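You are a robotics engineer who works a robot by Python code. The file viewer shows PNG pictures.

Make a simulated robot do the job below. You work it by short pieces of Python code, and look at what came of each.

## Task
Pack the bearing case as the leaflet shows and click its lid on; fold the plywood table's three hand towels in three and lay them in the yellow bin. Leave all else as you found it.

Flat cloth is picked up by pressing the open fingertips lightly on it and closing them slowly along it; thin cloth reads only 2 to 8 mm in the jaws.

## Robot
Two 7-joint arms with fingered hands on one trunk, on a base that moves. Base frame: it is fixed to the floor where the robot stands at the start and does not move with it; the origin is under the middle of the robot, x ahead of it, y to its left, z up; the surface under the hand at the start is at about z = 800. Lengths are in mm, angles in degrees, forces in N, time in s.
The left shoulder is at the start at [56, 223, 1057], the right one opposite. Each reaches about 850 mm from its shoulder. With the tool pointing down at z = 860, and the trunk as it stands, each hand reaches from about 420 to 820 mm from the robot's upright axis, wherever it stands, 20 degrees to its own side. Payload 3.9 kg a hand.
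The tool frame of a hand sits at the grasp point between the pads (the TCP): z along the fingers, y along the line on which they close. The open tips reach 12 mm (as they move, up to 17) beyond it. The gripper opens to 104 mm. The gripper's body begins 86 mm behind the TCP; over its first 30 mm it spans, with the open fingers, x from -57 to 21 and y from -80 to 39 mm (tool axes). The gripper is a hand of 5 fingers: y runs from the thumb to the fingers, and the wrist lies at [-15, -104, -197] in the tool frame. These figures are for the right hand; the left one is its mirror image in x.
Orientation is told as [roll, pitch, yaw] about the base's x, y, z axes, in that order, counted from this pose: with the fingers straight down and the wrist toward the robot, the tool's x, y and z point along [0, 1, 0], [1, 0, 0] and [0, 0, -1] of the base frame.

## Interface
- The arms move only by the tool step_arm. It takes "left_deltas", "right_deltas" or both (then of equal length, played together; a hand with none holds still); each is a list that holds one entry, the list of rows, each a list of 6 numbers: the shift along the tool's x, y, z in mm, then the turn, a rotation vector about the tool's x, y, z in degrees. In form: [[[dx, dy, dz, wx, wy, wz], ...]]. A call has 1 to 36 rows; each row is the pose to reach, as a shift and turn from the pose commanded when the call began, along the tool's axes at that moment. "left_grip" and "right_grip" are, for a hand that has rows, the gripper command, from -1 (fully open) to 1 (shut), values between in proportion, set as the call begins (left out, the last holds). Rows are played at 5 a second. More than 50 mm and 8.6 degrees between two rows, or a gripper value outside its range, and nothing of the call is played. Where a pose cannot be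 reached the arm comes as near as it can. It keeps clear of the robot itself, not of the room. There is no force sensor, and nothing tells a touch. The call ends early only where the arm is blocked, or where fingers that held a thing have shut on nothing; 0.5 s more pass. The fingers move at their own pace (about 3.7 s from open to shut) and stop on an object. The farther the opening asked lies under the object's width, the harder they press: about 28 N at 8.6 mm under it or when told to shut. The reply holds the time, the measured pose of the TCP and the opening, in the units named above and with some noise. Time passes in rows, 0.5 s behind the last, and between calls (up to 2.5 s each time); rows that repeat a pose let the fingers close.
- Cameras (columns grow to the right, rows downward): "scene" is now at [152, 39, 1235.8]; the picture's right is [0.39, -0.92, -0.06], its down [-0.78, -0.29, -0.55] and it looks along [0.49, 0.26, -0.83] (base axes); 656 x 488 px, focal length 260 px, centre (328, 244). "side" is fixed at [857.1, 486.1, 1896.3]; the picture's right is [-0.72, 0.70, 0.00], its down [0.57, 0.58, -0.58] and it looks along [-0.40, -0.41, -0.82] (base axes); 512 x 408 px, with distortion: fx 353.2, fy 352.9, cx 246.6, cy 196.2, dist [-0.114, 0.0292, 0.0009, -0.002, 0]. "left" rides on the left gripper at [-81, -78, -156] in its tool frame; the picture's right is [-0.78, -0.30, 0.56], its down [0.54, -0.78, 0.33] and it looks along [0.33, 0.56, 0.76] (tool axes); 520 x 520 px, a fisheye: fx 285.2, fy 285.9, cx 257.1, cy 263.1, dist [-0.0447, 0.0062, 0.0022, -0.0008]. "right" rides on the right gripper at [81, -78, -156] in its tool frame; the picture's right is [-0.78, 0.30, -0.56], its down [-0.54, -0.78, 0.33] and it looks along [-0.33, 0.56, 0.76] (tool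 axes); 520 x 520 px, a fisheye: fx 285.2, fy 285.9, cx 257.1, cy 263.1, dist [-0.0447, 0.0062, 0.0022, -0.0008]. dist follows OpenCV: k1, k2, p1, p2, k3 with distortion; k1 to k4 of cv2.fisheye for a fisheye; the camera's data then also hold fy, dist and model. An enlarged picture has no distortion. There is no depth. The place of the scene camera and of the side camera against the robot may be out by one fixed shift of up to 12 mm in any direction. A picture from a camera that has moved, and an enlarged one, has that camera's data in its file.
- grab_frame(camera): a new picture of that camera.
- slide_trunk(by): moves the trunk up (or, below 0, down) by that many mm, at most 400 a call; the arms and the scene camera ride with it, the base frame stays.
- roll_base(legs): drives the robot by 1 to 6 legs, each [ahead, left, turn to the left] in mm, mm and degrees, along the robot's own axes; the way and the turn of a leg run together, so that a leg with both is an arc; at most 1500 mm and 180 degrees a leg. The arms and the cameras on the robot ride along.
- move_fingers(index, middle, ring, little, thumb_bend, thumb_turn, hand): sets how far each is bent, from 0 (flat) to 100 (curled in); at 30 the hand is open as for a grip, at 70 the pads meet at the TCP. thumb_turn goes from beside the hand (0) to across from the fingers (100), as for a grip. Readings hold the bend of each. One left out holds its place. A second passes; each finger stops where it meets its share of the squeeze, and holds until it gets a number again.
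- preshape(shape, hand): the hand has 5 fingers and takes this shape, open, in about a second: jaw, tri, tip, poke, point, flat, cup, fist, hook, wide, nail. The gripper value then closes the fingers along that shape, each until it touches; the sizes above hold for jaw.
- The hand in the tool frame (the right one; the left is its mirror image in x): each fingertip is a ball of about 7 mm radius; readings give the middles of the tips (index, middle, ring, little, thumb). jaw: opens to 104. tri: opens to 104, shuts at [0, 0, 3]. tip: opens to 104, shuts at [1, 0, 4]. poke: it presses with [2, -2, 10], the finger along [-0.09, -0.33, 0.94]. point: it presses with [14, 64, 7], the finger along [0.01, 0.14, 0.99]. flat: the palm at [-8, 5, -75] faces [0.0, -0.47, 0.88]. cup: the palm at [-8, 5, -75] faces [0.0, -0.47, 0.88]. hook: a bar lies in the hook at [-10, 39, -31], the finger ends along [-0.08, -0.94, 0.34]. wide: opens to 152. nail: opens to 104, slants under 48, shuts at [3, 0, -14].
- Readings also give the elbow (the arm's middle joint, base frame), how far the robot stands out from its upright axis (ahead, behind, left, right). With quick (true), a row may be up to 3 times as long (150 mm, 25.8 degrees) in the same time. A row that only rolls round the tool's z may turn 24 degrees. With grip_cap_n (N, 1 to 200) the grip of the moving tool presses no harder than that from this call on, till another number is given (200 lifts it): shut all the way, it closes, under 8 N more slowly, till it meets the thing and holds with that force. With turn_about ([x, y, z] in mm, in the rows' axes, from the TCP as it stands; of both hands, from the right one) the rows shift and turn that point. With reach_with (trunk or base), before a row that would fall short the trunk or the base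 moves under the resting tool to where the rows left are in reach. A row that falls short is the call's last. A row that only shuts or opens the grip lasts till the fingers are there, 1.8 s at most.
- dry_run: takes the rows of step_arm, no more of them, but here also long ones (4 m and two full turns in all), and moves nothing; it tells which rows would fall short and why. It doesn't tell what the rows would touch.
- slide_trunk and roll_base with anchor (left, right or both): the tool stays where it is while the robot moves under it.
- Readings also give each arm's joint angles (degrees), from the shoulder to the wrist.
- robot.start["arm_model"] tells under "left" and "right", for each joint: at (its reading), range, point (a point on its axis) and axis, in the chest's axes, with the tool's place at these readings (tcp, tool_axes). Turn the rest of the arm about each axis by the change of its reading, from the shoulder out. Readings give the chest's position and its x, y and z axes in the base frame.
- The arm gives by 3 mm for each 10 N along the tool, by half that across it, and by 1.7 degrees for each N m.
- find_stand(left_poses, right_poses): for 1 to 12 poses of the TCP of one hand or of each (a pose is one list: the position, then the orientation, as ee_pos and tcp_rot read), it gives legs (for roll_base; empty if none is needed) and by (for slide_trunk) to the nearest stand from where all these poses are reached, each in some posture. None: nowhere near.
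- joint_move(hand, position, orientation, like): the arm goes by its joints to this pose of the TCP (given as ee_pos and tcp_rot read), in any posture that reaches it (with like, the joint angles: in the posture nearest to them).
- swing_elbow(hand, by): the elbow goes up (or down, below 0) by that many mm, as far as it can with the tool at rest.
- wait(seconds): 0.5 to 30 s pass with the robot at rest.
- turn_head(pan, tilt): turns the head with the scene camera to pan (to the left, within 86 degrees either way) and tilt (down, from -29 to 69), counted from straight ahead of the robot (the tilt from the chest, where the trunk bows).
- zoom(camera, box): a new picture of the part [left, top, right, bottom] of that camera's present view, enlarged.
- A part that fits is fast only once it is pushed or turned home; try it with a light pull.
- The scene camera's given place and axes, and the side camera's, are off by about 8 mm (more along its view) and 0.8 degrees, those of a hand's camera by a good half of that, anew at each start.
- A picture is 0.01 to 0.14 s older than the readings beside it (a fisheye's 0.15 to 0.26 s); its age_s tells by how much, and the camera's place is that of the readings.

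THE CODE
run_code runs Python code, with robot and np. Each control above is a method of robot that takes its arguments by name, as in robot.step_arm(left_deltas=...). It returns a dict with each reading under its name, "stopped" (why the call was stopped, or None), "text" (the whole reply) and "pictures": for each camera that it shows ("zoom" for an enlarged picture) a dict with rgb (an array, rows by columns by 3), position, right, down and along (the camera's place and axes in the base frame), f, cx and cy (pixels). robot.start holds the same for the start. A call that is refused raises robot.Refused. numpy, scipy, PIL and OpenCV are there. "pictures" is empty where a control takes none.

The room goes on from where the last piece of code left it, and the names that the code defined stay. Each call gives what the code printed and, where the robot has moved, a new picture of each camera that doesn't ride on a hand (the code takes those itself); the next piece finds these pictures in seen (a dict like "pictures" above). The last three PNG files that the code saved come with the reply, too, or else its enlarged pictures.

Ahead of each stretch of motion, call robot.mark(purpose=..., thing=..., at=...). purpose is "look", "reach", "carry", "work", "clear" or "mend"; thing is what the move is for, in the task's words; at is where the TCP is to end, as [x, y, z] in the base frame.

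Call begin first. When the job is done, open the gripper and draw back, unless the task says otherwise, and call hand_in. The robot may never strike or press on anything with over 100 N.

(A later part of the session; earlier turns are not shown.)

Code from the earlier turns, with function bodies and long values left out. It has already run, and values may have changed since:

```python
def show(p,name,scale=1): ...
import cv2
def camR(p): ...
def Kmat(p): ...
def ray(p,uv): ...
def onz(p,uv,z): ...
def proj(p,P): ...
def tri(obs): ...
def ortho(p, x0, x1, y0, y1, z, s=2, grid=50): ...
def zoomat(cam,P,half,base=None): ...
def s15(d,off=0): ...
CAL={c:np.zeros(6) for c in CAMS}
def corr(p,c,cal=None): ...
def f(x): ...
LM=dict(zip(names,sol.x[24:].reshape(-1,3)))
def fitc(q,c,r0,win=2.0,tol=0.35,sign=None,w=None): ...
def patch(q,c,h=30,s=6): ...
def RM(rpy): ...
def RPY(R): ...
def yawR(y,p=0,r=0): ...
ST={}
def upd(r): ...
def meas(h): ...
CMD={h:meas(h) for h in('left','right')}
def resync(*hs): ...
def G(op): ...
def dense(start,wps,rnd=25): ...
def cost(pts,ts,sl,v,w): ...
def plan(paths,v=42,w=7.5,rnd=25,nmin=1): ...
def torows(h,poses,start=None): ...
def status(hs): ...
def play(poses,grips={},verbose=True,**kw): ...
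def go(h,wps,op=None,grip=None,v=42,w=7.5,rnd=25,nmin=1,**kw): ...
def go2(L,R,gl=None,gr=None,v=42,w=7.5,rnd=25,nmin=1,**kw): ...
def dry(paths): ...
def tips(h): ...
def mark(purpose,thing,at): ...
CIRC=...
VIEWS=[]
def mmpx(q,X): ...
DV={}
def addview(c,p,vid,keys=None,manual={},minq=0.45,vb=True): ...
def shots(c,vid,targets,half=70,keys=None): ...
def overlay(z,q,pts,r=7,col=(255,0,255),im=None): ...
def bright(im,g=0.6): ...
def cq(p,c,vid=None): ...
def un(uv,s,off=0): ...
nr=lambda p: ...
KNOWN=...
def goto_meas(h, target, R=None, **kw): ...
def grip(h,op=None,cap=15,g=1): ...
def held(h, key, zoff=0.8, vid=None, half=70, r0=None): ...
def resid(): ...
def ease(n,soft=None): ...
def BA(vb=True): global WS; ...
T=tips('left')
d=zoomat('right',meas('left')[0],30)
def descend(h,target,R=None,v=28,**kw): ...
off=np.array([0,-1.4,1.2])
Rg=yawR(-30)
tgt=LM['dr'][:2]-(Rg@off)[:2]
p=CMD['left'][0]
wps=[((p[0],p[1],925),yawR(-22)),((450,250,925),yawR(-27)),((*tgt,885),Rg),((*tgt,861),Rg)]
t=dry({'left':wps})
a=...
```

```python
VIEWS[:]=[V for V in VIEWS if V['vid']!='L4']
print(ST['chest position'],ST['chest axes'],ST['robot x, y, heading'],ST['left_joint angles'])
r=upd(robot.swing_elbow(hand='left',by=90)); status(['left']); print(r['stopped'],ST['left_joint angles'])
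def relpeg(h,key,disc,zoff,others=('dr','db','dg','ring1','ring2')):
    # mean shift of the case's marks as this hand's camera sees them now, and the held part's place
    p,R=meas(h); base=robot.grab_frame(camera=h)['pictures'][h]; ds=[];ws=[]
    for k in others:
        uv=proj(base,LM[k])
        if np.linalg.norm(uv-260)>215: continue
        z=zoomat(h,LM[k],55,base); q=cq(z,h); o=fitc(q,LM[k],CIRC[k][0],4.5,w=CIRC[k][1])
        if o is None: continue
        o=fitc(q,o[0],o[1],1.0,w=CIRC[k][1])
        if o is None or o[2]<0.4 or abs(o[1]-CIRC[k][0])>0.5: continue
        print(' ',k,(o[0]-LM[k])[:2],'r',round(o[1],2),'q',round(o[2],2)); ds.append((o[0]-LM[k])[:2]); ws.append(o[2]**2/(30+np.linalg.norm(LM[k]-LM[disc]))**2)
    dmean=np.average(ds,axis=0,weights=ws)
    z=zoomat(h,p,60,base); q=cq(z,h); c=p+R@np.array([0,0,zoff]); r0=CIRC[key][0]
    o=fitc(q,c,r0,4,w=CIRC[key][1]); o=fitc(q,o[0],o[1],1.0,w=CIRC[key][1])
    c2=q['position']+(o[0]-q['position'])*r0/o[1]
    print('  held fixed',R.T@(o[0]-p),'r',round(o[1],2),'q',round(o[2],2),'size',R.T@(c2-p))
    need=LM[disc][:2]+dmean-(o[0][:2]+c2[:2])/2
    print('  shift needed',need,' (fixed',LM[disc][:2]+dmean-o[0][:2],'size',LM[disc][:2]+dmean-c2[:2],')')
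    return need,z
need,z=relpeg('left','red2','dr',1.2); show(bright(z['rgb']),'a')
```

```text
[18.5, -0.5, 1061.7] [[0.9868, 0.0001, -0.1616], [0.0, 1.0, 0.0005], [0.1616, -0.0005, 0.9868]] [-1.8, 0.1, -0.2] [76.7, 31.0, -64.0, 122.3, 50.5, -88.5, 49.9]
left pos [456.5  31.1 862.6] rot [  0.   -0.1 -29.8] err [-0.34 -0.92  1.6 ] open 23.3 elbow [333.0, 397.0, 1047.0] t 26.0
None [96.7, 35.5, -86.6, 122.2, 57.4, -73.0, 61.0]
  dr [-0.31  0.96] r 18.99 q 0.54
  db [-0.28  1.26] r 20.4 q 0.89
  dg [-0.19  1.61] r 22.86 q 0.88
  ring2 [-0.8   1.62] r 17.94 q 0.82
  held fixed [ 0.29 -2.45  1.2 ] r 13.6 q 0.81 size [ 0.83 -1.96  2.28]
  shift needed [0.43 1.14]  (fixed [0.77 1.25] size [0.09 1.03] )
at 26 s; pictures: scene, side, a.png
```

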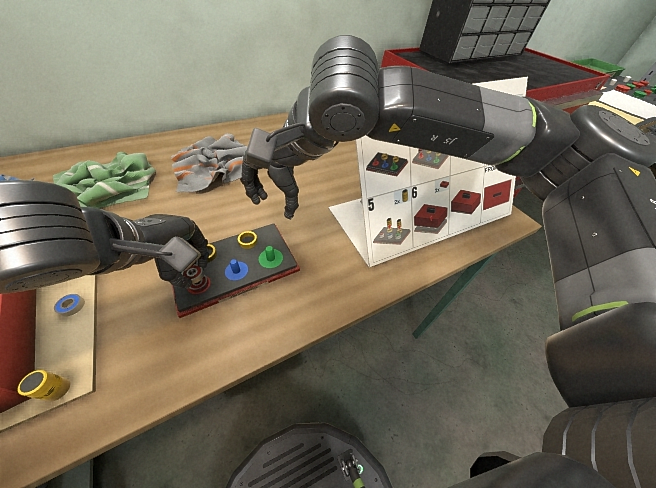

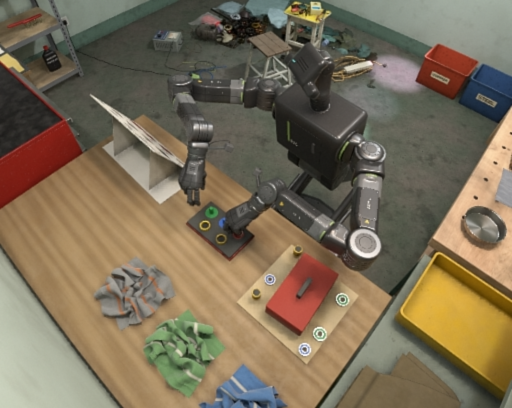

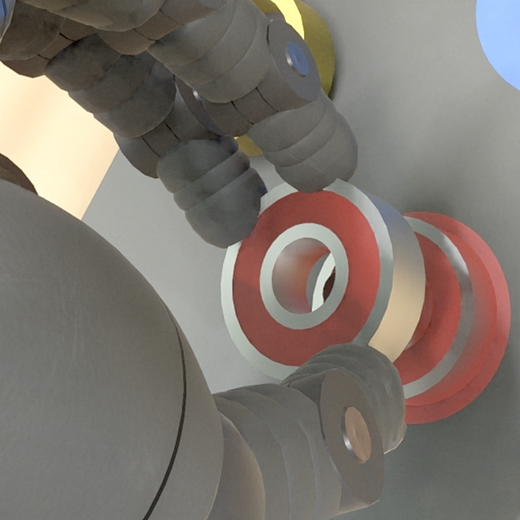

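```python
def insert(h,need,zm,v=9):
    p=CMD[h][0]+[need[0],need[1],0]; e=meas(h)[0]-CMD[h][0]
    return go(h,[((p[0],p[1],p[2]-2),None),((p[0],p[1],zm-e[2]),None)],v=v,rnd=1)
insert('left',need,844.2)
off3,a=held('left','red2',1.2)
show(bright(a['rgb']),'a')
```

```text
left pos [457.3  32.2 844.4] rot [  0.   -0.1 -29.8] err [ 0.03 -0.96  1.8 ] open 23.3 elbow [332.0, 398.0, 1036.0] t 27.3
held at fixed z [ 0.21 -2.53  1.2 ] r 13.68 q 0.81 | by size [ 0.31 -2.44  1.4 ]
at 27 s; pictures: scene, side, a.png
```

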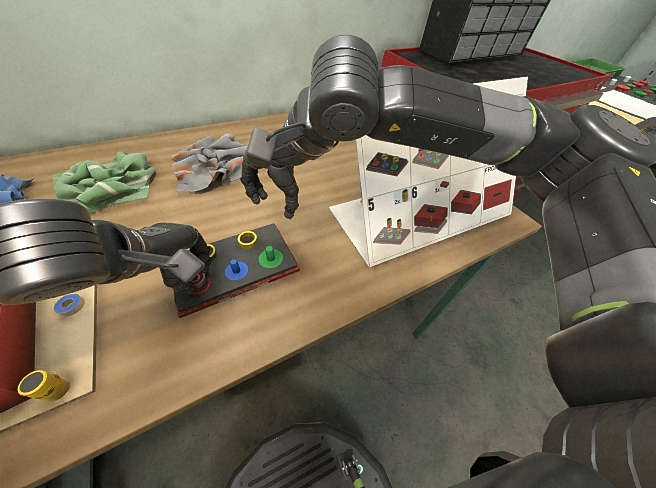

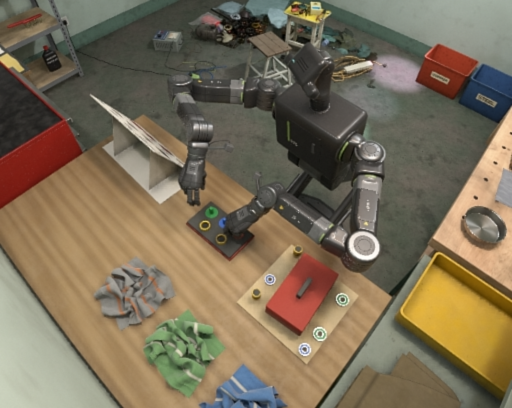

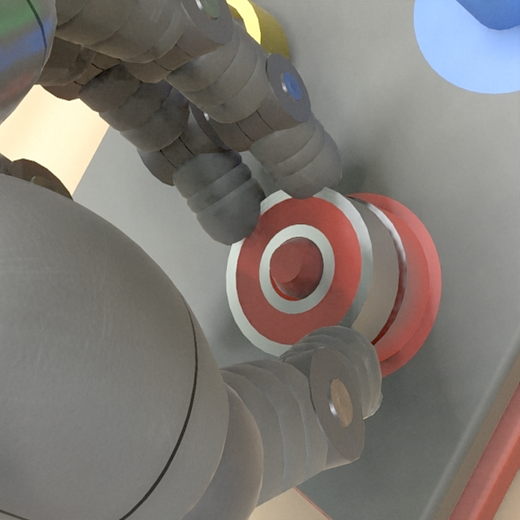

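```python
mark('clear','red bearing',[581,452,880])
grip('left',op=46)
p,R=meas('right')
def planeview(z,q,p,R,x=8,s=4):
    ys=np.arange(-90,90,1/s); zs=np.arange(-110,20,1/s); Y,Zz=np.meshgrid(ys,zs)
    P=p+np.c_[np.full(Y.size,x),Y.ravel(),Zz.ravel()]@R.T; uv=proj(q,P).reshape(*Y.shape,2).astype(np.float32)
    im=bright(cv2.remap(z['rgb'],uv[...,0],uv[...,1],cv2.INTER_CUBIC)).copy()
    for y in range(-80,90,20): cv2.line(im,((y+90)*s,0),((y+90)*s,im.shape[0]),(255,255,0),1); cv2.putText(im,str(y),((y+90)*s,12),0,0.4,(255,0,0),1)
    for zv in range(-100,20,20): cv2.line(im,(0,(zv+110)*s),(im.shape[1],(zv+110)*s),(255,255,0),1); cv2.putText(im,str(zv),(0,(zv+110)*s),0,0.4,(255,0,0),1)
    return im
z=zoomat('scene',p+[0,0,40],60); z2_=zoomat('side',p+[0,0,40],50); z3_=zoomat('left',p+[0,0,40],110)
show(np.hstack([planeview(z3_,cq(z3_,'left'),p,R),planeview(z2_,cq(z2_,'side'),p,R)]),'a'); show(bright(z['rgb']),'b')
```

```text
left pos [457.3  32.3 844.4] rot [  0.   -0.1 -29.8] err [ 0.03 -0.86  1.8 ] open 45.9 elbow [332.0, 398.0, 1036.0] t 29.0
[[-8.9, 30.3, 4.5], [8.9, 30.3, 4.6], [25.0, -6.6, -56.4], [37.1, -7.8, -63.1], [-0.4, -31.2, 3.4]]
at 29 s; pictures: scene, side, a.png, b.png
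```

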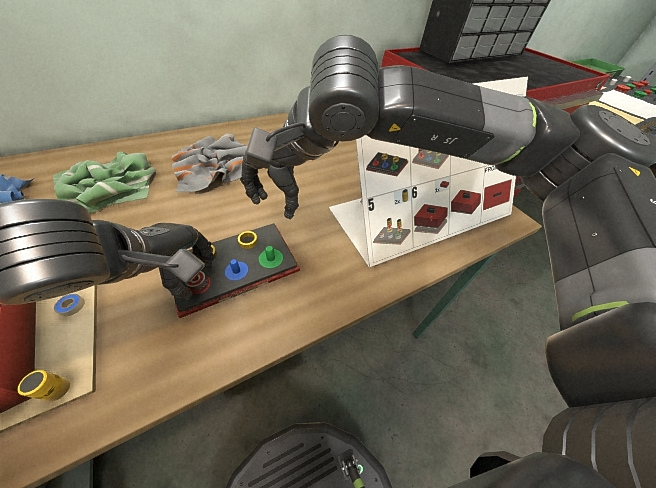

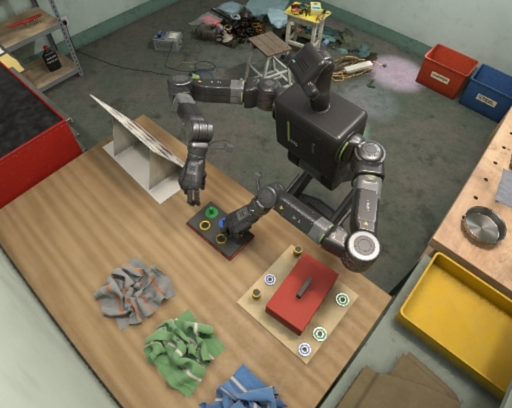

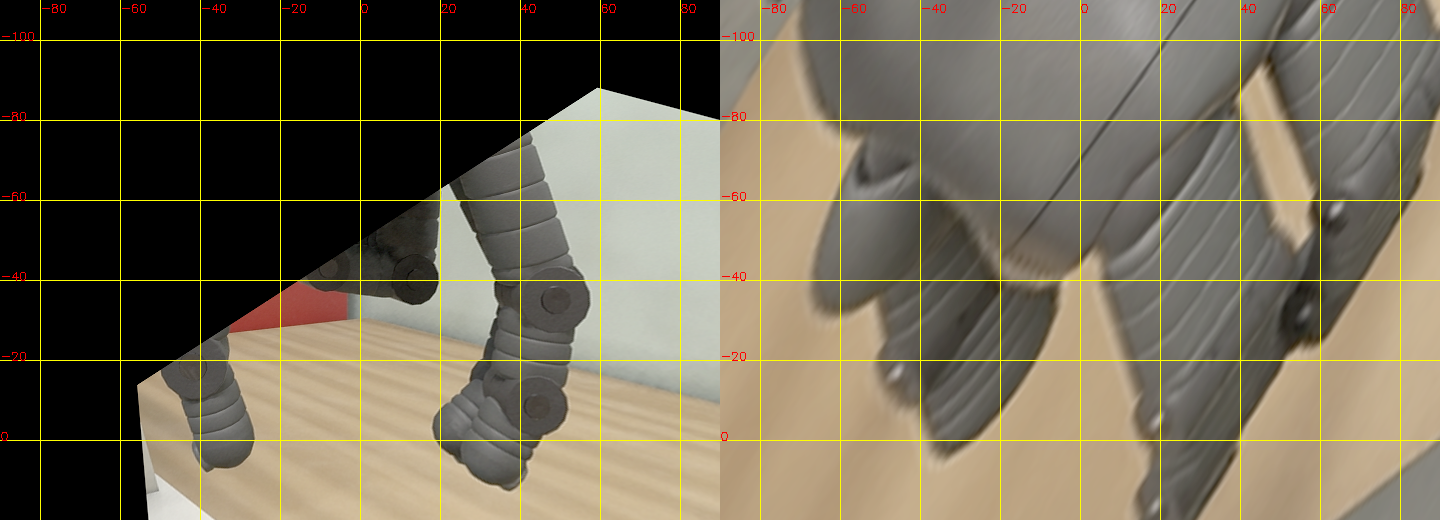

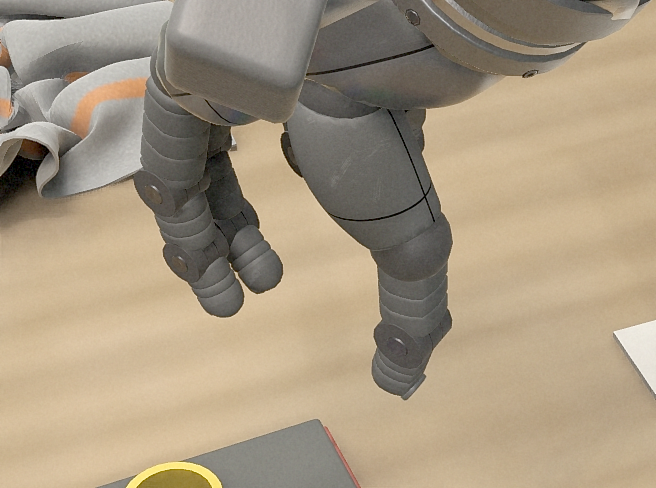

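```python
def duo(L,R,gl=None,gr=None,dl=0,dr=0,v=42,w=7.5,rnd=25,**kw):
    a=plan({'left':L},v,w,rnd)['left'] if L else []; b=plan({'right':R},v,w,rnd)['right'] if R else []
    a=[CMD['left']]*dl+a; b=[CMD['right']]*dr+b; n=max(len(a),len(b))
    a=a+[a[-1] if a else CMD['left']]*(n-len(a)); b=b+[b[-1] if b else CMD['right']]*(n-len(b))
    return play({'left':a,'right':b},{'left':gl,'right':gr},**kw)
mark('reach','blue bearing',[496.7,226.8,821.5])
p=CMD['left'][0]
duo([((p[0],p[1],900),None),((500,250,930),None),((581,452,930),None),((581,452,875),None)],
    [((496.7,226.8,925),yawR(35)),((496.7,226.8,880),yawR(35))],gl=G(46),gr=G(43),dr=7)
zz=shots('right','R6',[(497,227,821)],70,keys=['blue1','cap2'])+shots('left','L5',[(560,452,821)],80,keys=['blue2','green2'])
zz+=shots('right','R6',[(440,0,825)],70,keys=['db','dg','dr'])
show(np.hstack([bright(z['rgb']) for z in zz]),'a')
```

```text
left pos [580.8 450.8 876.3] rot [ -0.1  -0.1 -29.8] err [-0.2 -1.2  1.3] open 45.9 elbow [194.0, 520.0, 1045.0] t 33.9
right pos [497.3 225.4 880.4] rot [-0.1  0.  35. ] err [ 0.6 -1.4  0.4] open 42.5 elbow [375.0, -149.0, 1075.0] t 33.9
right R6 blue1 d(0.7,0.1) r15.2 q1.00
left L5 blue2 d(0.0,0.0) r15.2 q1.00; green2 d(0.2,0.1) r17.7 q1.00
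right R6 dr d(0.3,-0.9) r19.1 q0.64
at 34 s; pictures: scene, side, a.png
```

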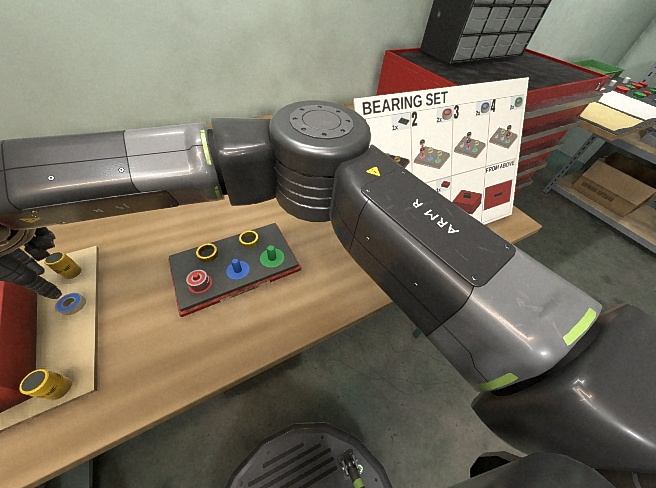

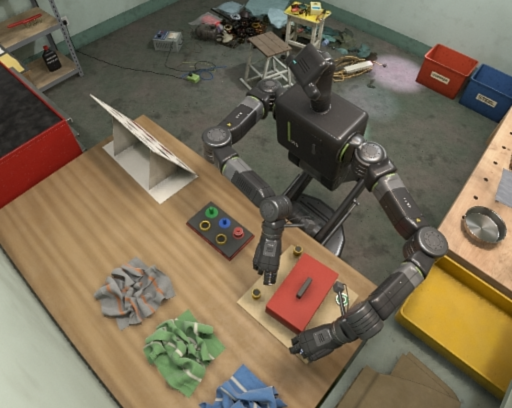

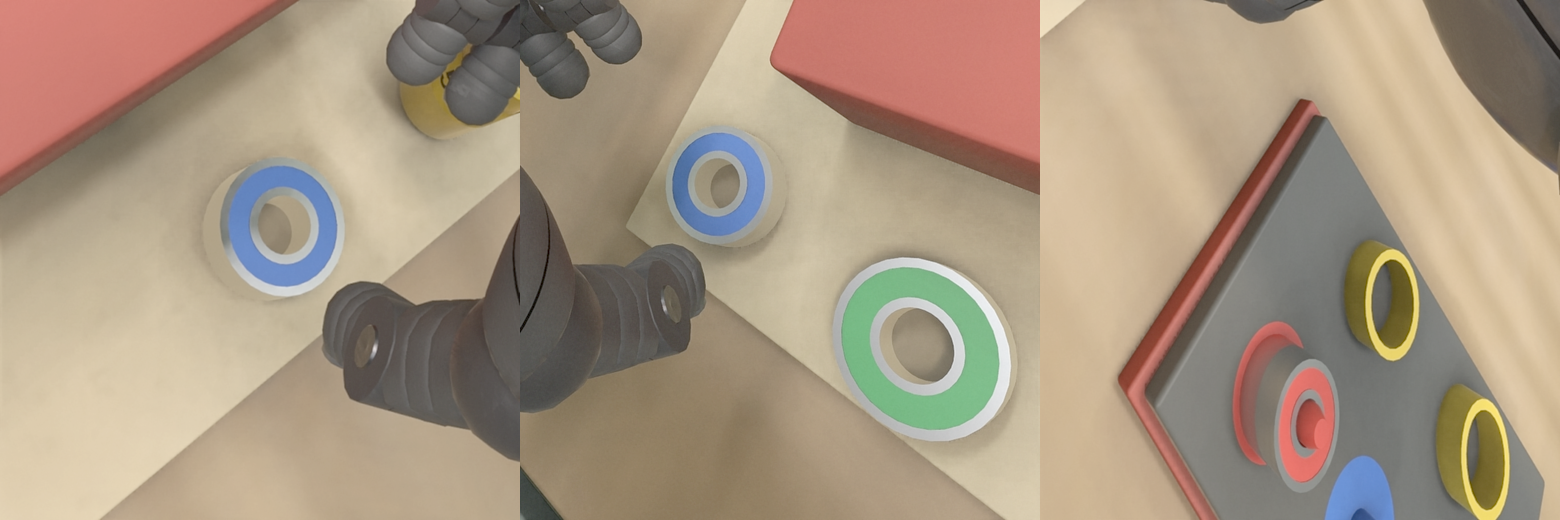

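```python
for k in('blue1','blue2'): CIRC[k]=(15.2,CIRC[k][1])
for k in('green1','green2'): CIRC[k]=(17.7,CIRC[k][1])
def err(h): return meas(h)[0]-CMD[h][0]
def dwp(h,target,R=None):
    t=np.array(target,float)-err(h); p=CMD[h][0]; return [((t[0],t[1],p[2]-min(10,(p[2]-t[2])/3)),R),(t,R)]
def toolxy(h,dx,dy): return (CMD[h][1]@np.array([dx,dy,0]))[:2]
tl=np.r_[LM['blue2'][:2]-toolxy('left',0,-1.2),821.0]; tr=np.r_[LM['blue1'][:2]+[0.7,0.1]-toolxy('right',-0.6,0),820.8]
duo(dwp('left',tl),dwp('right',tr),v=28,rnd=3)
play({h:[CMD[h]] for h in CMD},{'left':1,'right':1},grip_cap_n=15); print(ST['left_fingertips'],ST['right_fingertips'])
offR,a=held('right','blue1',0); offL,b=held('left','blue2',0.3)
show(np.hstack([bright(a['rgb']),bright(b['rgb'])]),'a')
if 22<ST['right_opening']<34:
    Rg=yawR(22); tgt=LM['db'][:2]-(Rg@offR)[:2]-[0.3,-1.3]; p=CMD['right'][0]
    mark('carry','blue bearing',[460.3,-33.7,834])
    go('right',[((p[0],p[1],885),None),((*tgt,887),Rg),((*tgt,865),Rg)],v=40,rnd=18)
    need,z=relpeg('right','blue1','db',offR[2]); show(bright(z['rgb']),'b')
```

```text
left pos [581.9 451.  821.5] rot [ -0.1  -0.1 -29.9] err [ 0.16 -1.17  1.8 ] open 45.9 elbow [194.0, 520.0, 1031.0] t 35.9
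right pos [495.7 228.3 821.1] rot [-0.1  0.  35. ] err [-0.37 -0.59  0.7 ] open 42.5 elbow [374.0, -146.0, 1044.0] t 35.9
left pos [581.9 451.  821.5] rot [ -0.1  -0.1 -29.9] err [ 0.16 -1.17  1.8 ] open 25.9 elbow [194.0, 520.0, 1031.0] t 37.5
right pos [495.6 228.4 821. ] rot [-0.1  0.  35. ] err [-0.47 -0.49  0.6 ] open 27.4 elbow [374.0, -146.0, 1044.0] t 37.5
[[-9.0, 19.2, 4.1], [8.9, 19.8, 3.6], [25.7, -6.9, -60.0], [35.9, -8.0, -65.9], [1.3, -22.6, 2.9]] [[8.9, 17.8, 3.7], [-8.9, 21.0, 4.6], [-25.3, -7.3, -60.5], [-35.9, -7.1, -65.9], [0.7, -22.2, 2.5]]
held at fixed z [-2.69 -0.57  0.  ] r 15.3 q 0.9 | by size [-2.14 -1.09 -1.03]
held at fixed z [ 1.34 -2.35  0.29] r 15.2 q 0.92 | by size [ 1.35 -2.34  0.31]
right pos [459.2 -30.5 865.8] rot [ 0.  -0.1 22. ] err [-0.31 -1.33  0.8 ] open 25.9 elbow [340.0, -387.0, 1069.0] t 40.1
  dr [-0.16 -0.04] r 18.99 q 0.68
  db [-0.09  0.11] r 20.48 q 0.57
  dg [0.06 0.09] r 23.0 q 0.48
  ring1 [-0.09  0.13] r 18.03 q 0.92
  ring2 [ 0.02 -0.01] r 18.06 q 0.46
  held fixed [-2.59 -1.16  0.  ] r 15.12 q 0.86 size [-3.03 -0.75  0.84]
  shift needed [0.84 0.38]  (fixed [1.11 0.25] size [0.56 0.51] )
at 40 s; pictures: scene, side, a.png, b.png
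```

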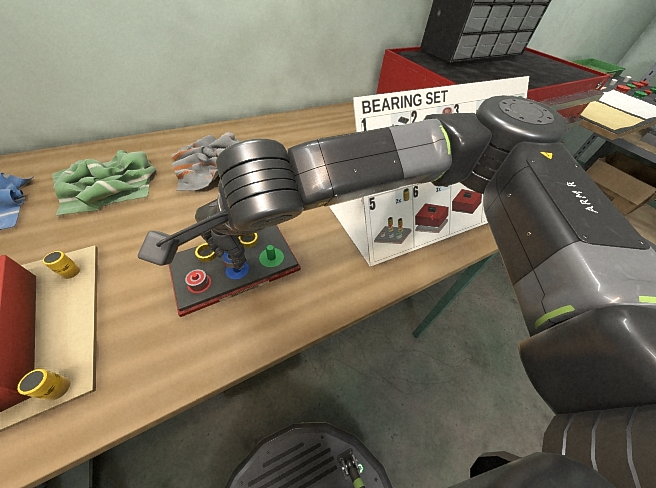

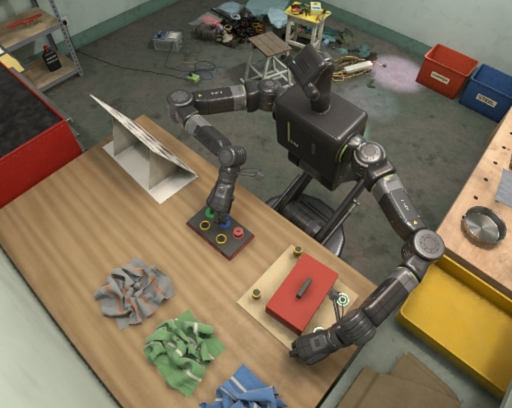

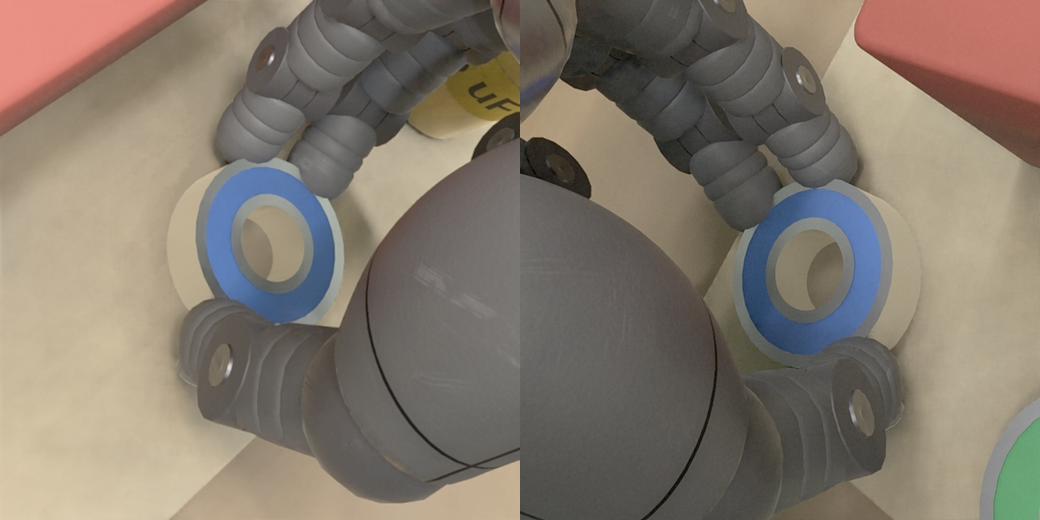

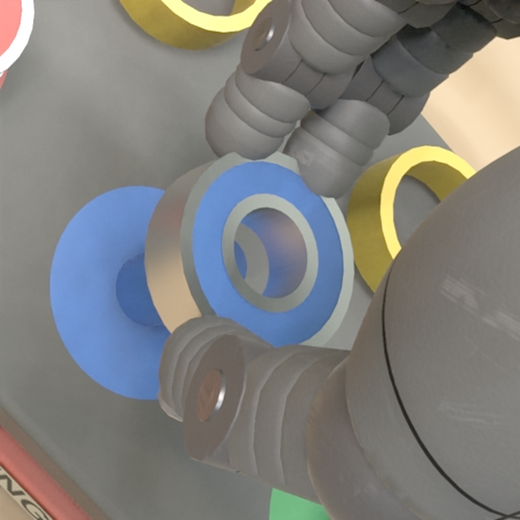

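```python
insert('right',need,833.6)
off3,a=held('right','blue1',0.2); show(bright(a['rgb']),'a')
Rg=yawR(-25)
```

```text
right pos [460.1 -29.9 834.2] rot [-0.1 -0.1 22. ] err [-0.24 -1.11  1.4 ] open 25.9 elbow [341.0, -386.0, 1050.0] t 41.5
held at fixed z [-2.81 -0.96  0.2 ] r 15.3 q 0.76 | by size [-2.26 -1.47 -0.82]
at 41 s; pictures: scene, side, a.png
```

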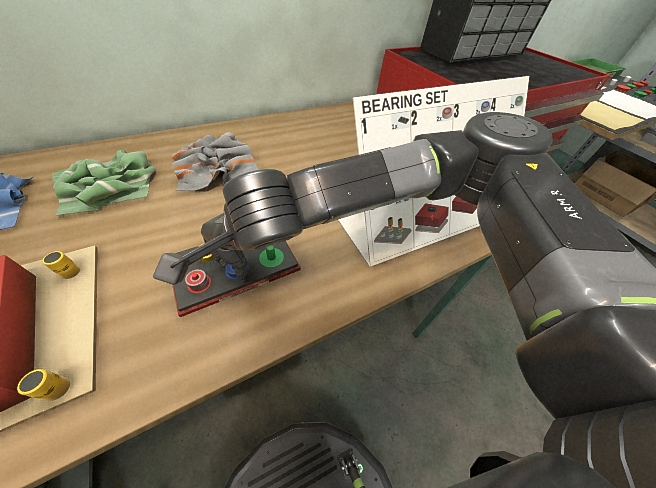

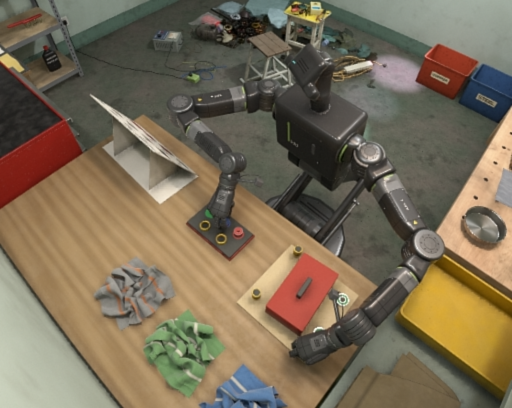

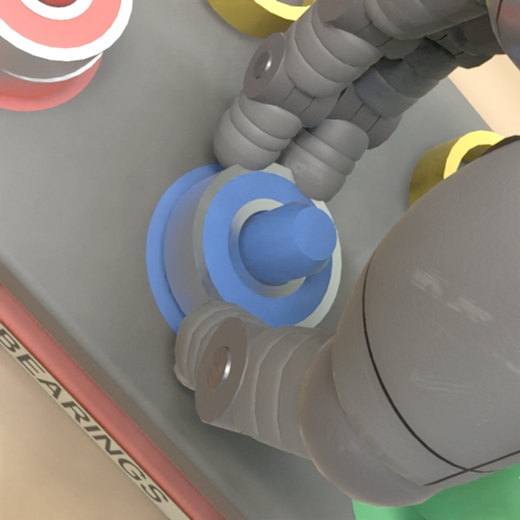

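```python
mark('clear','blue bearing',[380,-260,960])
grip('right',op=44)
Rg=yawR(-30); tgt=LM['db'][:2]+[-0.2,1.2]-(Rg@offL)[:2]-[-0.3,-0.9]; pl=CMD['left'][0]; pr=CMD['right'][0]
Lw=[((pl[0],pl[1],925),None),((520,250,925),None),((*tgt,892),Rg),((*tgt,864),Rg)]
Rw=[((pr[0],pr[1],900),None),((380,-260,960),yawR(20))]
t=dry({'left':Lw+[((465,-100,835),yawR(-35))],'right':Rw})
if 'every row' in t:
    mark('carry','blue bearing',[460.3,-33.7,845])
    duo(Lw,Rw,rnd=22)
    need,z=relpeg('left','blue2','db',offL[2]); show(bright(z['rgb']),'b')
```

```text
right pos [459.7 -29.6 834.4] rot [-0.1 -0.1 22. ] err [-0.64 -0.81  1.6 ] open 44.0 elbow [341.0, -386.0, 1050.0] t 43.0
[[9.3, 29.0, 3.9], [-8.2, 29.3, 4.5], [-25.1, -6.6, -57.7], [-36.4, -8.3, -63.6], [-0.6, -29.8, 2.6]]
Traceback (most recent call last):
  File "code32", line 7, in <module>
    t=dry({'left':Lw+[((465,-100,835),yawR(-35))],'right':Rw})
  File "code9", line 76, in dry
    for h,p in paths.items(): p=list(p)+[p[-1]]*(n-len(p)); a[h+'_deltas']=[torows(h,[(np.array(x,float),R) for x,R in p])]
                                                                            ~~~~~~^^^^^^^^^^^^^^^^^^^^^^^^^^^^^^^^^^^^^^^^
  File "code9", line 53, in torows
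    return [[round(float(x),3) for x in np.r_[R0.T@(p-p0),np.degrees(Rot.from_matrix(R0.T@R).as_rotvec())]] for p,R in poses]
                                                                                     ~~~~^~
ValueError: matmul: Input operand 1 does not have enough dimensions (has 0, gufunc core with signature (n?,k),(k,m?)->(n?,m?) requires 1)
at 43 s; pictures: scene, side
```

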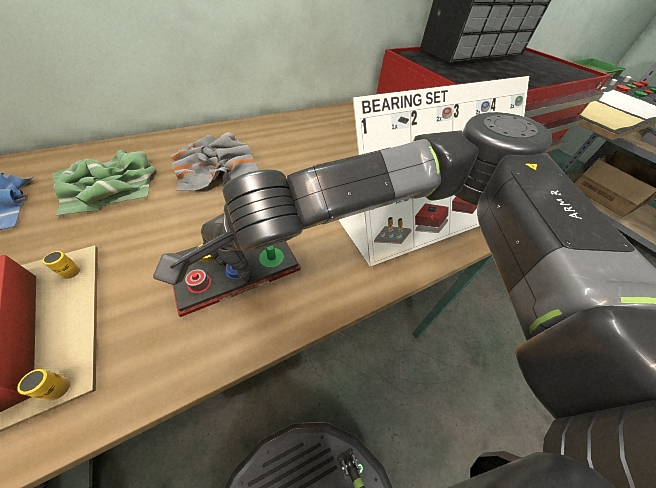

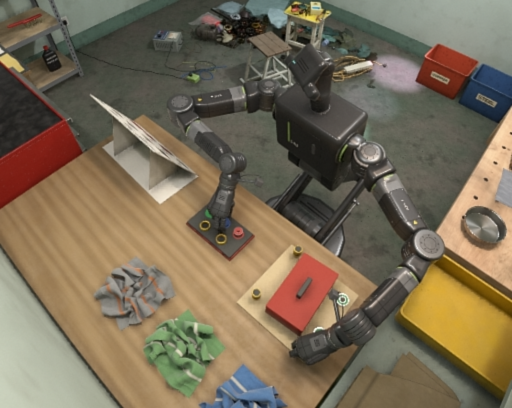

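```python
def dry(paths,vb=True):
    a={}; n=max(len(p) for p in paths.values())
    for h,p in paths.items():
        p=list(p)+[p[-1]]*(n-len(p)); R=CMD[h][1]; ps=[]
        for x,R_ in p:
            R=R if R_ is None else R_; ps.append((np.array(x,float),R))
        a[h+'_deltas']=[torows(h,ps)]
    t=robot.dry_run(**a)['text']
    if vb: print('\n'.join(l for l in t.split('\n') if 'fingertips' not in l))
    return t
t=dry({'left':Lw+[((465,-100,835),yawR(-35))],'right':Rw})
if 'every row' in t:
    mark('carry','blue bearing',[460.3,-33.7,845])
    duo(Lw,Rw,rnd=22)
    need,z=relpeg('left','blue2','db',offL[2]); show(bright(z['rgb']),'b')
```

```text
every row is in reach
left pos [461.4 -34.7 865.4] rot [  0.   -0.1 -29.8] err [-0.35 -1.29  1.4 ] open 25.2 elbow [364.0, 334.0, 1052.0] t 47.9
right pos [ 380.2 -261.3  960.8] rot [ 0.2  0.  20. ] err [ 0.2 -1.3  0.8] open 44.0 elbow [114.0, -545.0, 1075.0] t 47.9
  dr [-0.21  2.16] r 19.0 q 0.47
  db [-0.11  2.33] r 20.4 q 0.52
  dg [-0.03  2.53] r 22.93 q 0.91
  ring2 [-0.39  2.47] r 17.88 q 0.48
  held fixed [ 0.87 -3.02  0.29] r 15.21 q 0.93 size [ 0.84 -3.05  0.22]
  shift needed [0.99 1.64]  (fixed [0.97 1.64] size [1.01 1.65] )
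at 48 s; pictures: scene, side, b.png
```

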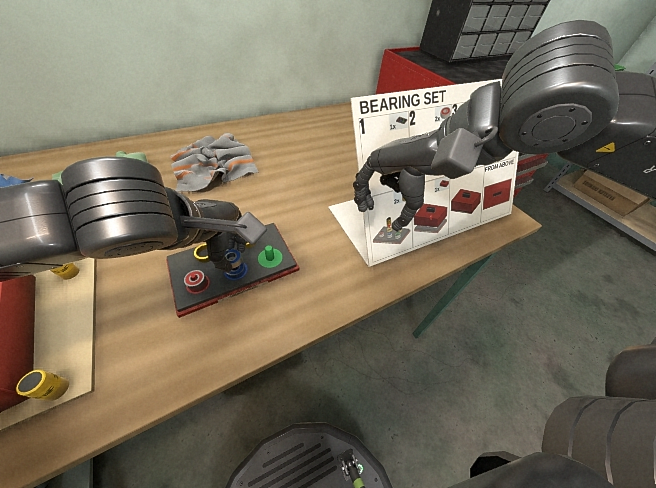

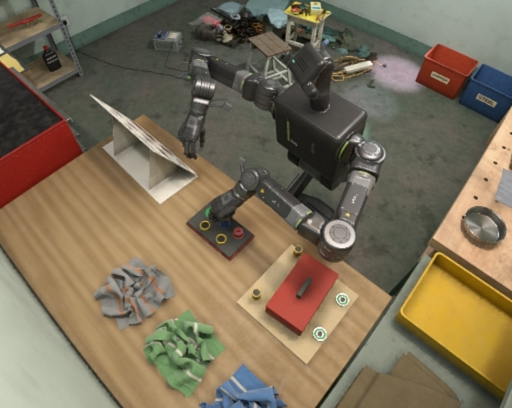

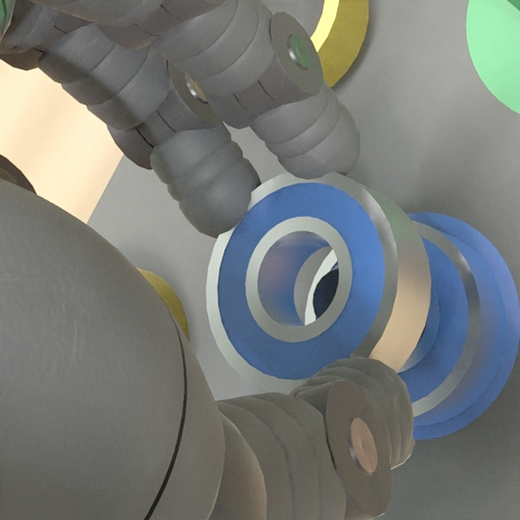

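```python
insert('left',[0.9,1.5],845.0)
off3,a=held('left','blue2',0.3); show(bright(a['rgb']),'a')
```

```text
left pos [462.1 -33.9 845. ] rot [  0.    0.  -29.9] err [-0.55 -1.99  1.4 ] open 25.5 elbow [363.0, 336.0, 1039.0] t 49.0
held at fixed z [ 0.71 -2.59  0.3 ] r 15.08 q 0.93 | by size [ 1.32 -2.04  1.51]
at 49 s; pictures: scene, side, a.png
```

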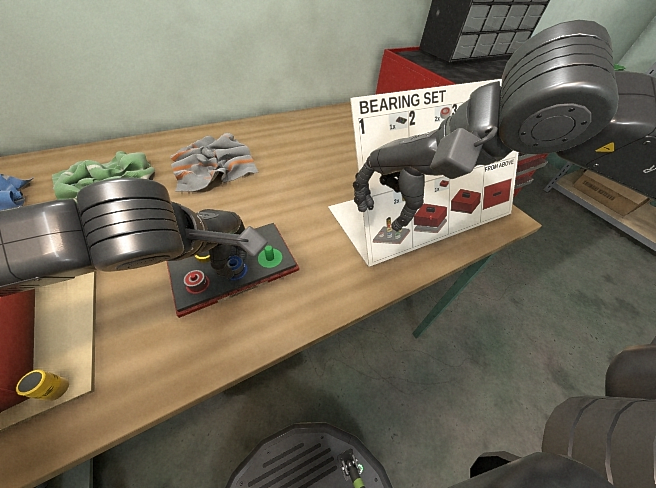

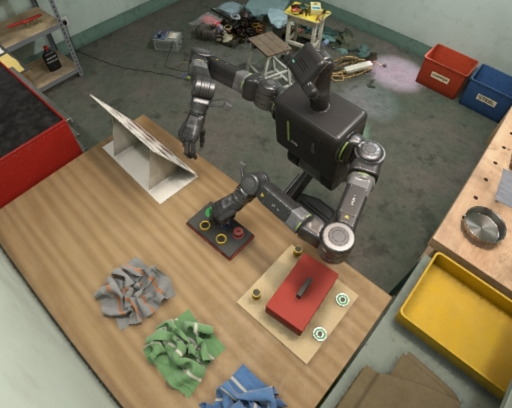

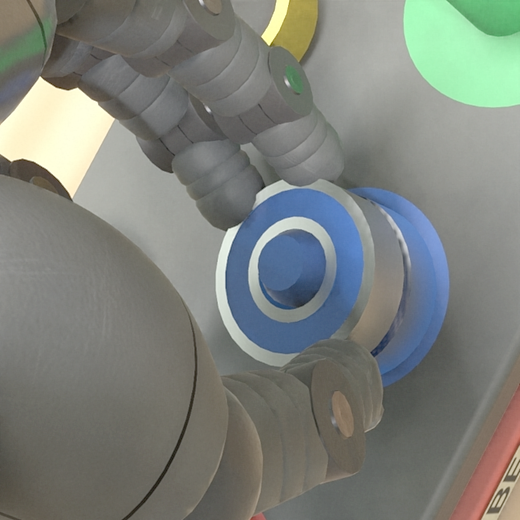

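```python
mark('clear','blue bearing',[460,-34,900])
grip('left',op=44)
mark('reach','green bearing',[515.1,454.4,821.5])
p=CMD['left'][0]
go('left',[((p[0],p[1],900),None),((495,250,928),yawR(-20)),((515.8,455.4,928),yawR(-6)),((515.8,455.4,872),yawR(-6))],op=53)
def locate(h,k,half=70):
    z=zoomat(h,LM[k],half); q=cq(z,h); o=fitc(q,LM[k],CIRC[k][0],4.5,w=CIRC[k][1]); o=fitc(q,o[0],o[1],1.0,w=CIRC[k][1])
    print(k,o[0]-LM[k],round(o[1],2),round(o[2],2)); return o[0],z
c,z=locate('left','green2'); show(bright(z['rgb']),'a')
if np.linalg.norm(c-LM['green2'])<3:
    descend('left',np.r_[c[:2]-toolxy('left',0.3,-1.5),821.5])
    grip('left',cap=15)
    offL,b=held('left','green2',-0.3); show(bright(b['rgb']),'b')
```

```text
left pos [462.4 -33.3 845.2] rot [  0.1  -0.1 -29.8] err [-0.25 -1.39  1.6 ] open 41.4 elbow [363.0, 336.0, 1040.0] t 50.8
[[-9.1, 29.1, 4.8], [9.1, 29.1, 4.7], [25.1, -7.5, -56.6], [35.8, -6.6, -63.9], [0.3, -30.1, 2.7]]
left pos [516.1 453.8 873.1] rot [ 0.  0. -6.] err [ 0.3 -1.6  1.1] open 51.8 elbow [118.0, 545.0, 1052.0] t 55.3
green2 [ 0.93 -2.03  0.  ] 17.62 1.0
left pos [516.9 451.3 822. ] rot [ 0.  0. -6.] err [ 0.3  -1.94  1.6 ] open 51.8 elbow [120.0, 545.0, 1047.0] t 56.3
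left pos [516.4 452.1 821.6] rot [ 0.  0. -6.] err [-0.2  -1.14  1.2 ] open 30.3 elbow [119.0, 545.0, 1047.0] t 57.8
[[-8.7, 20.6, 3.7], [9.7, 22.8, 4.1], [24.3, -6.9, -60.7], [35.9, -7.5, -66.7], [0.0, -25.2, 2.2]]
held at fixed z [ 2.31 -2.18 -0.3 ] r 17.66 q 0.94 | by size [ 2.48 -2.02  0.04]
at 58 s; pictures: scene, side, a.png, b.png
```

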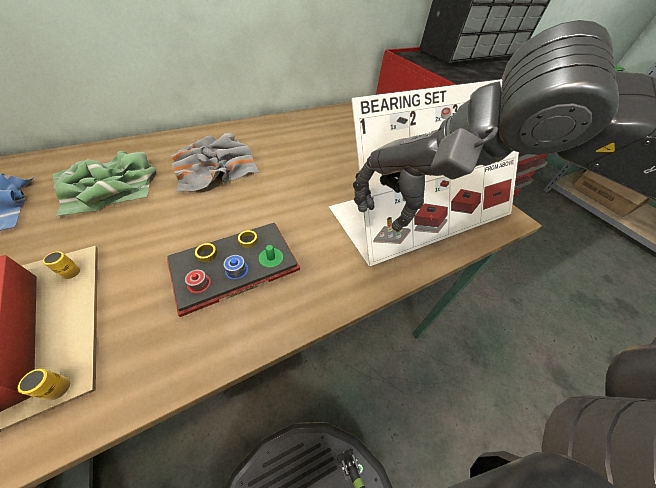

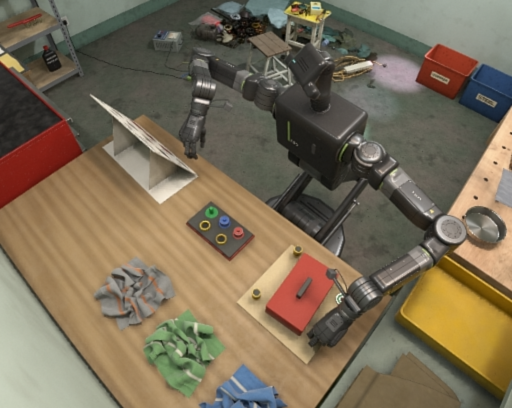

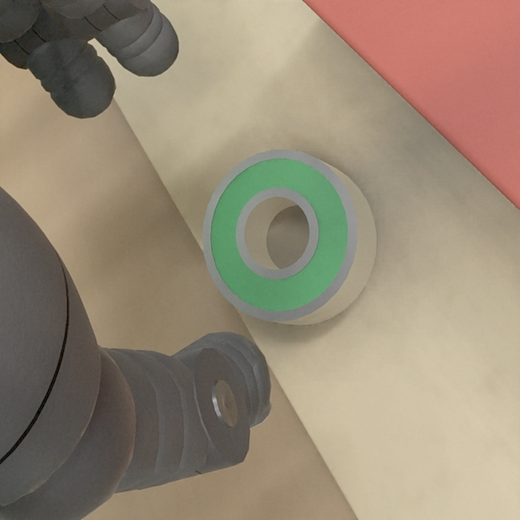

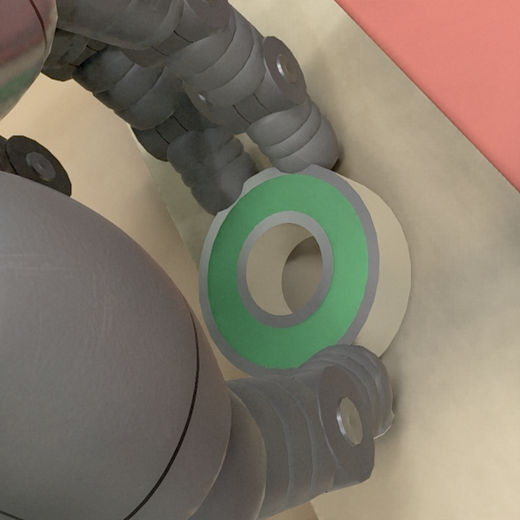

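```python
def carryL(disc,off,yaw,zh,bias=(-0.1,2.2)):
    Rg=yawR(yaw); tgt=LM[disc][:2]+np.array(bias)-(Rg@off)[:2]-[-0.4,-1.4]; p=CMD['left'][0]
    return [((p[0],p[1],925),None),((0.5*(p[0]+tgt[0]),250,925),yawR(0.5*(yaw+RPY(CMD['left'][1])[2]))),((*tgt,895),Rg),((*tgt,zh-1.4),Rg)]
Lw=carryL('dg',offL+[0,-0.5,0],-35,868)
mark('carry','green bearing',[464.8,-99.6,834])
go('left',Lw,rnd=22)
need,z=relpeg('left','green2','dg',offL[2]); show(bright(z['rgb']),'b')
```

```text
left pos [465.8 -99.9 867.8] rot [ -0.2   0.  -35.1] err [-0.18 -1.07  1.2 ] open 30.0 elbow [379.0, 277.0, 1054.0] t 62.7
  dr [0.1 2.7] r 19.06 q 0.66
  db [0.36 2.77] r 20.65 q 0.46
  dg [0.28 2.52] r 22.96 q 0.53
  ring1 [0.2  2.67] r 18.01 q 0.9
  held fixed [ 2.5  -2.82 -0.31] r 17.67 q 0.9 size [ 2.62 -2.71 -0.07]
  shift needed [ 0.07 -0.22]  (fixed [ 0.15 -0.2 ] size [-0.01 -0.24] )
at 63 s; pictures: scene, side, b.png
```

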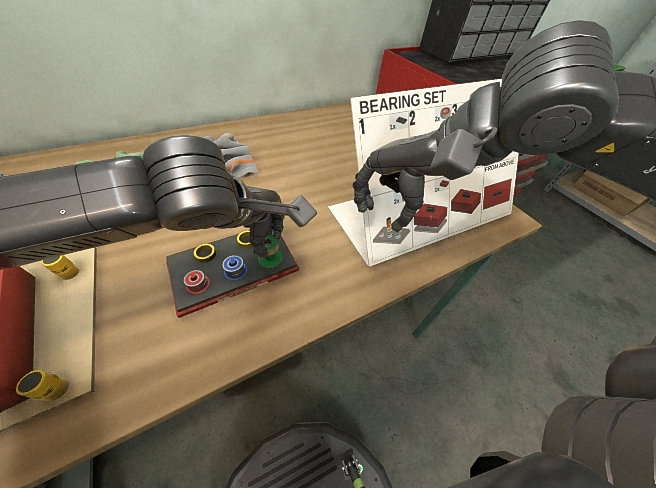

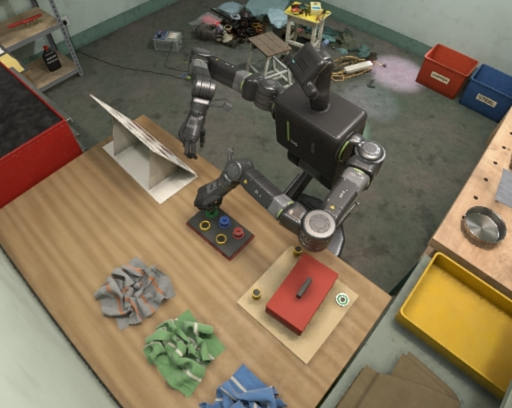

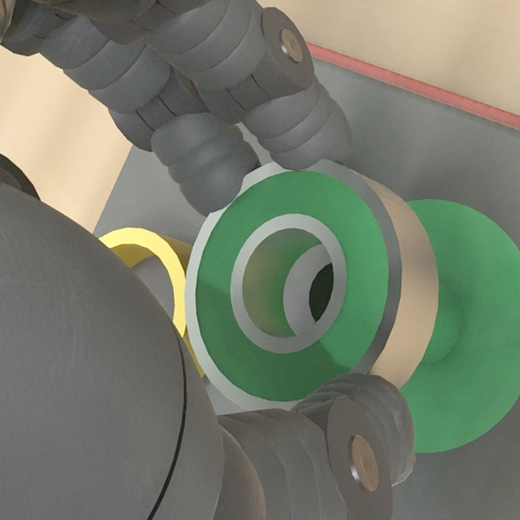

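```python
insert('left',need,834.5)
off3,a=held('left','green2',-0.2); show(bright(a['rgb']),'a')
```

```text
left pos [ 465.5 -100.6  835.4] rot [ -0.2  -0.1 -35.1] err [-0.54 -1.56  2.1 ] open 30.0 elbow [379.0, 278.0, 1038.0] t 64.2
held at fixed z [ 2.55 -2.48 -0.21] r 17.66 q 0.91 | by size [ 2.74 -2.31  0.16]
at 64 s; pictures: scene, side, a.png
```

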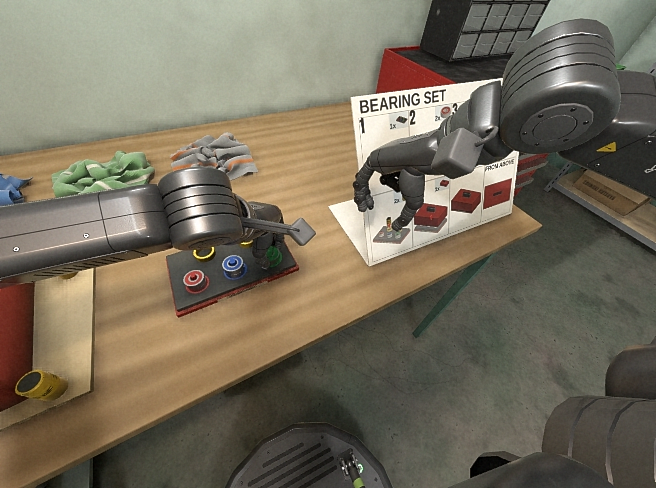

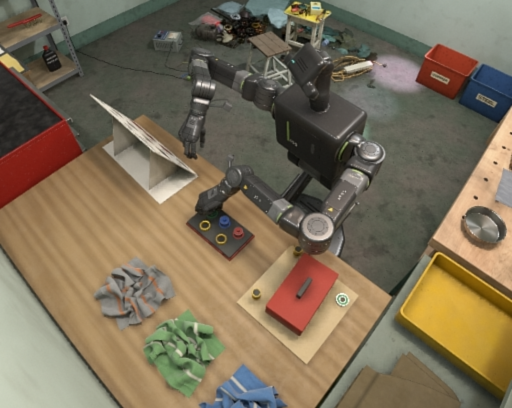

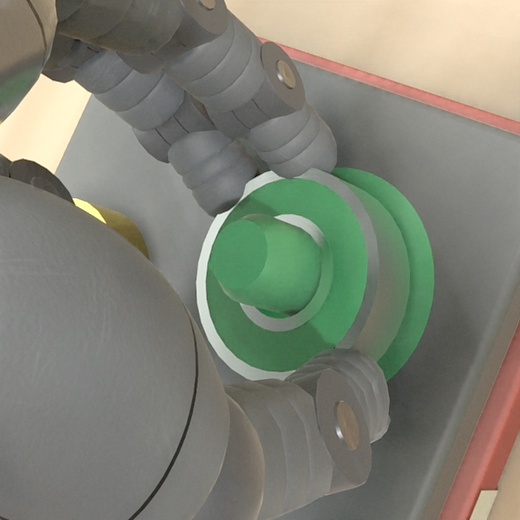

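```python
mark('clear','green bearing',[465,-100,900])
grip('left',op=48)
mark('reach','green bearing',[381.4,436.6,821.5])
p=CMD['left'][0]
go('left',[((p[0],p[1],900),None),((420,230,928),yawR(-22)),((382.5,437,928),yawR(-8)),((382.5,437,872),yawR(-8))],op=53)
c,z=locate('left','green1'); show(bright(z['rgb']),'a')
if np.linalg.norm(c-LM['green1'])<3.5:
    descend('left',np.r_[c[:2]+[0,0.8]-toolxy('left',0.3,-1.5),821.5])
    grip('left',cap=15)
    offL,b=held('left','green1',-0.3); show(bright(b['rgb']),'b')
    if 27<ST['left_opening']<37 and abs(offL[0])<5:
        mark('carry','green bearing',[464.8,-99.6,846])
        go('left',carryL('dg',offL+[0,-0.6,0],-35,868,(0.2,2.4)),rnd=22)
        need,z=relpeg('left','green1','dg',offL[2]); show(bright(z['rgb']),'c')
```

```text
left pos [ 466.  -100.   834.2] rot [ -0.2   0.  -35.1] err [-0.04 -0.96  0.9 ] open 48.5 elbow [379.0, 277.0, 1037.0] t 65.8
[[-7.6, 30.8, 3.7], [9.9, 31.7, 4.2], [24.5, -6.9, -55.9], [37.7, -8.1, -63.8], [0.6, -31.5, 3.3]]
left pos [382.6 436.3 873.6] rot [ 0.  -0.1 -7.9] err [ 0.1 -0.7  1.6] open 52.5 elbow [-11.0, 544.0, 1059.0] t 70.3
green1 [ 0.93 -1.6   0.  ] 17.59 1.0
left pos [383.2 434.  821.1] rot [ 0.  -0.1 -7.9] err [-0.15 -1.6   1.2 ] open 52.5 elbow [-7.0, 545.0, 1062.0] t 71.2
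left pos [383.3 434.  821.5] rot [ 0.  -0.1 -7.9] err [-0.05 -1.6   1.6 ] open 0.0 elbow [-7.0, 545.0, 1062.0] t 73.8
[[-9.0, 2.8, 4.4], [9.0, 3.6, 2.8], [24.7, -6.1, -57.0], [35.8, -7.6, -63.6], [-0.7, -2.7, 1.7]]
held at fixed z [ 3.11  1.61 -0.3 ] r 17.46 q 0.4 | by size [4.18 2.6  1.76]
at 74 s; pictures: scene, side, a.png, b.png
```

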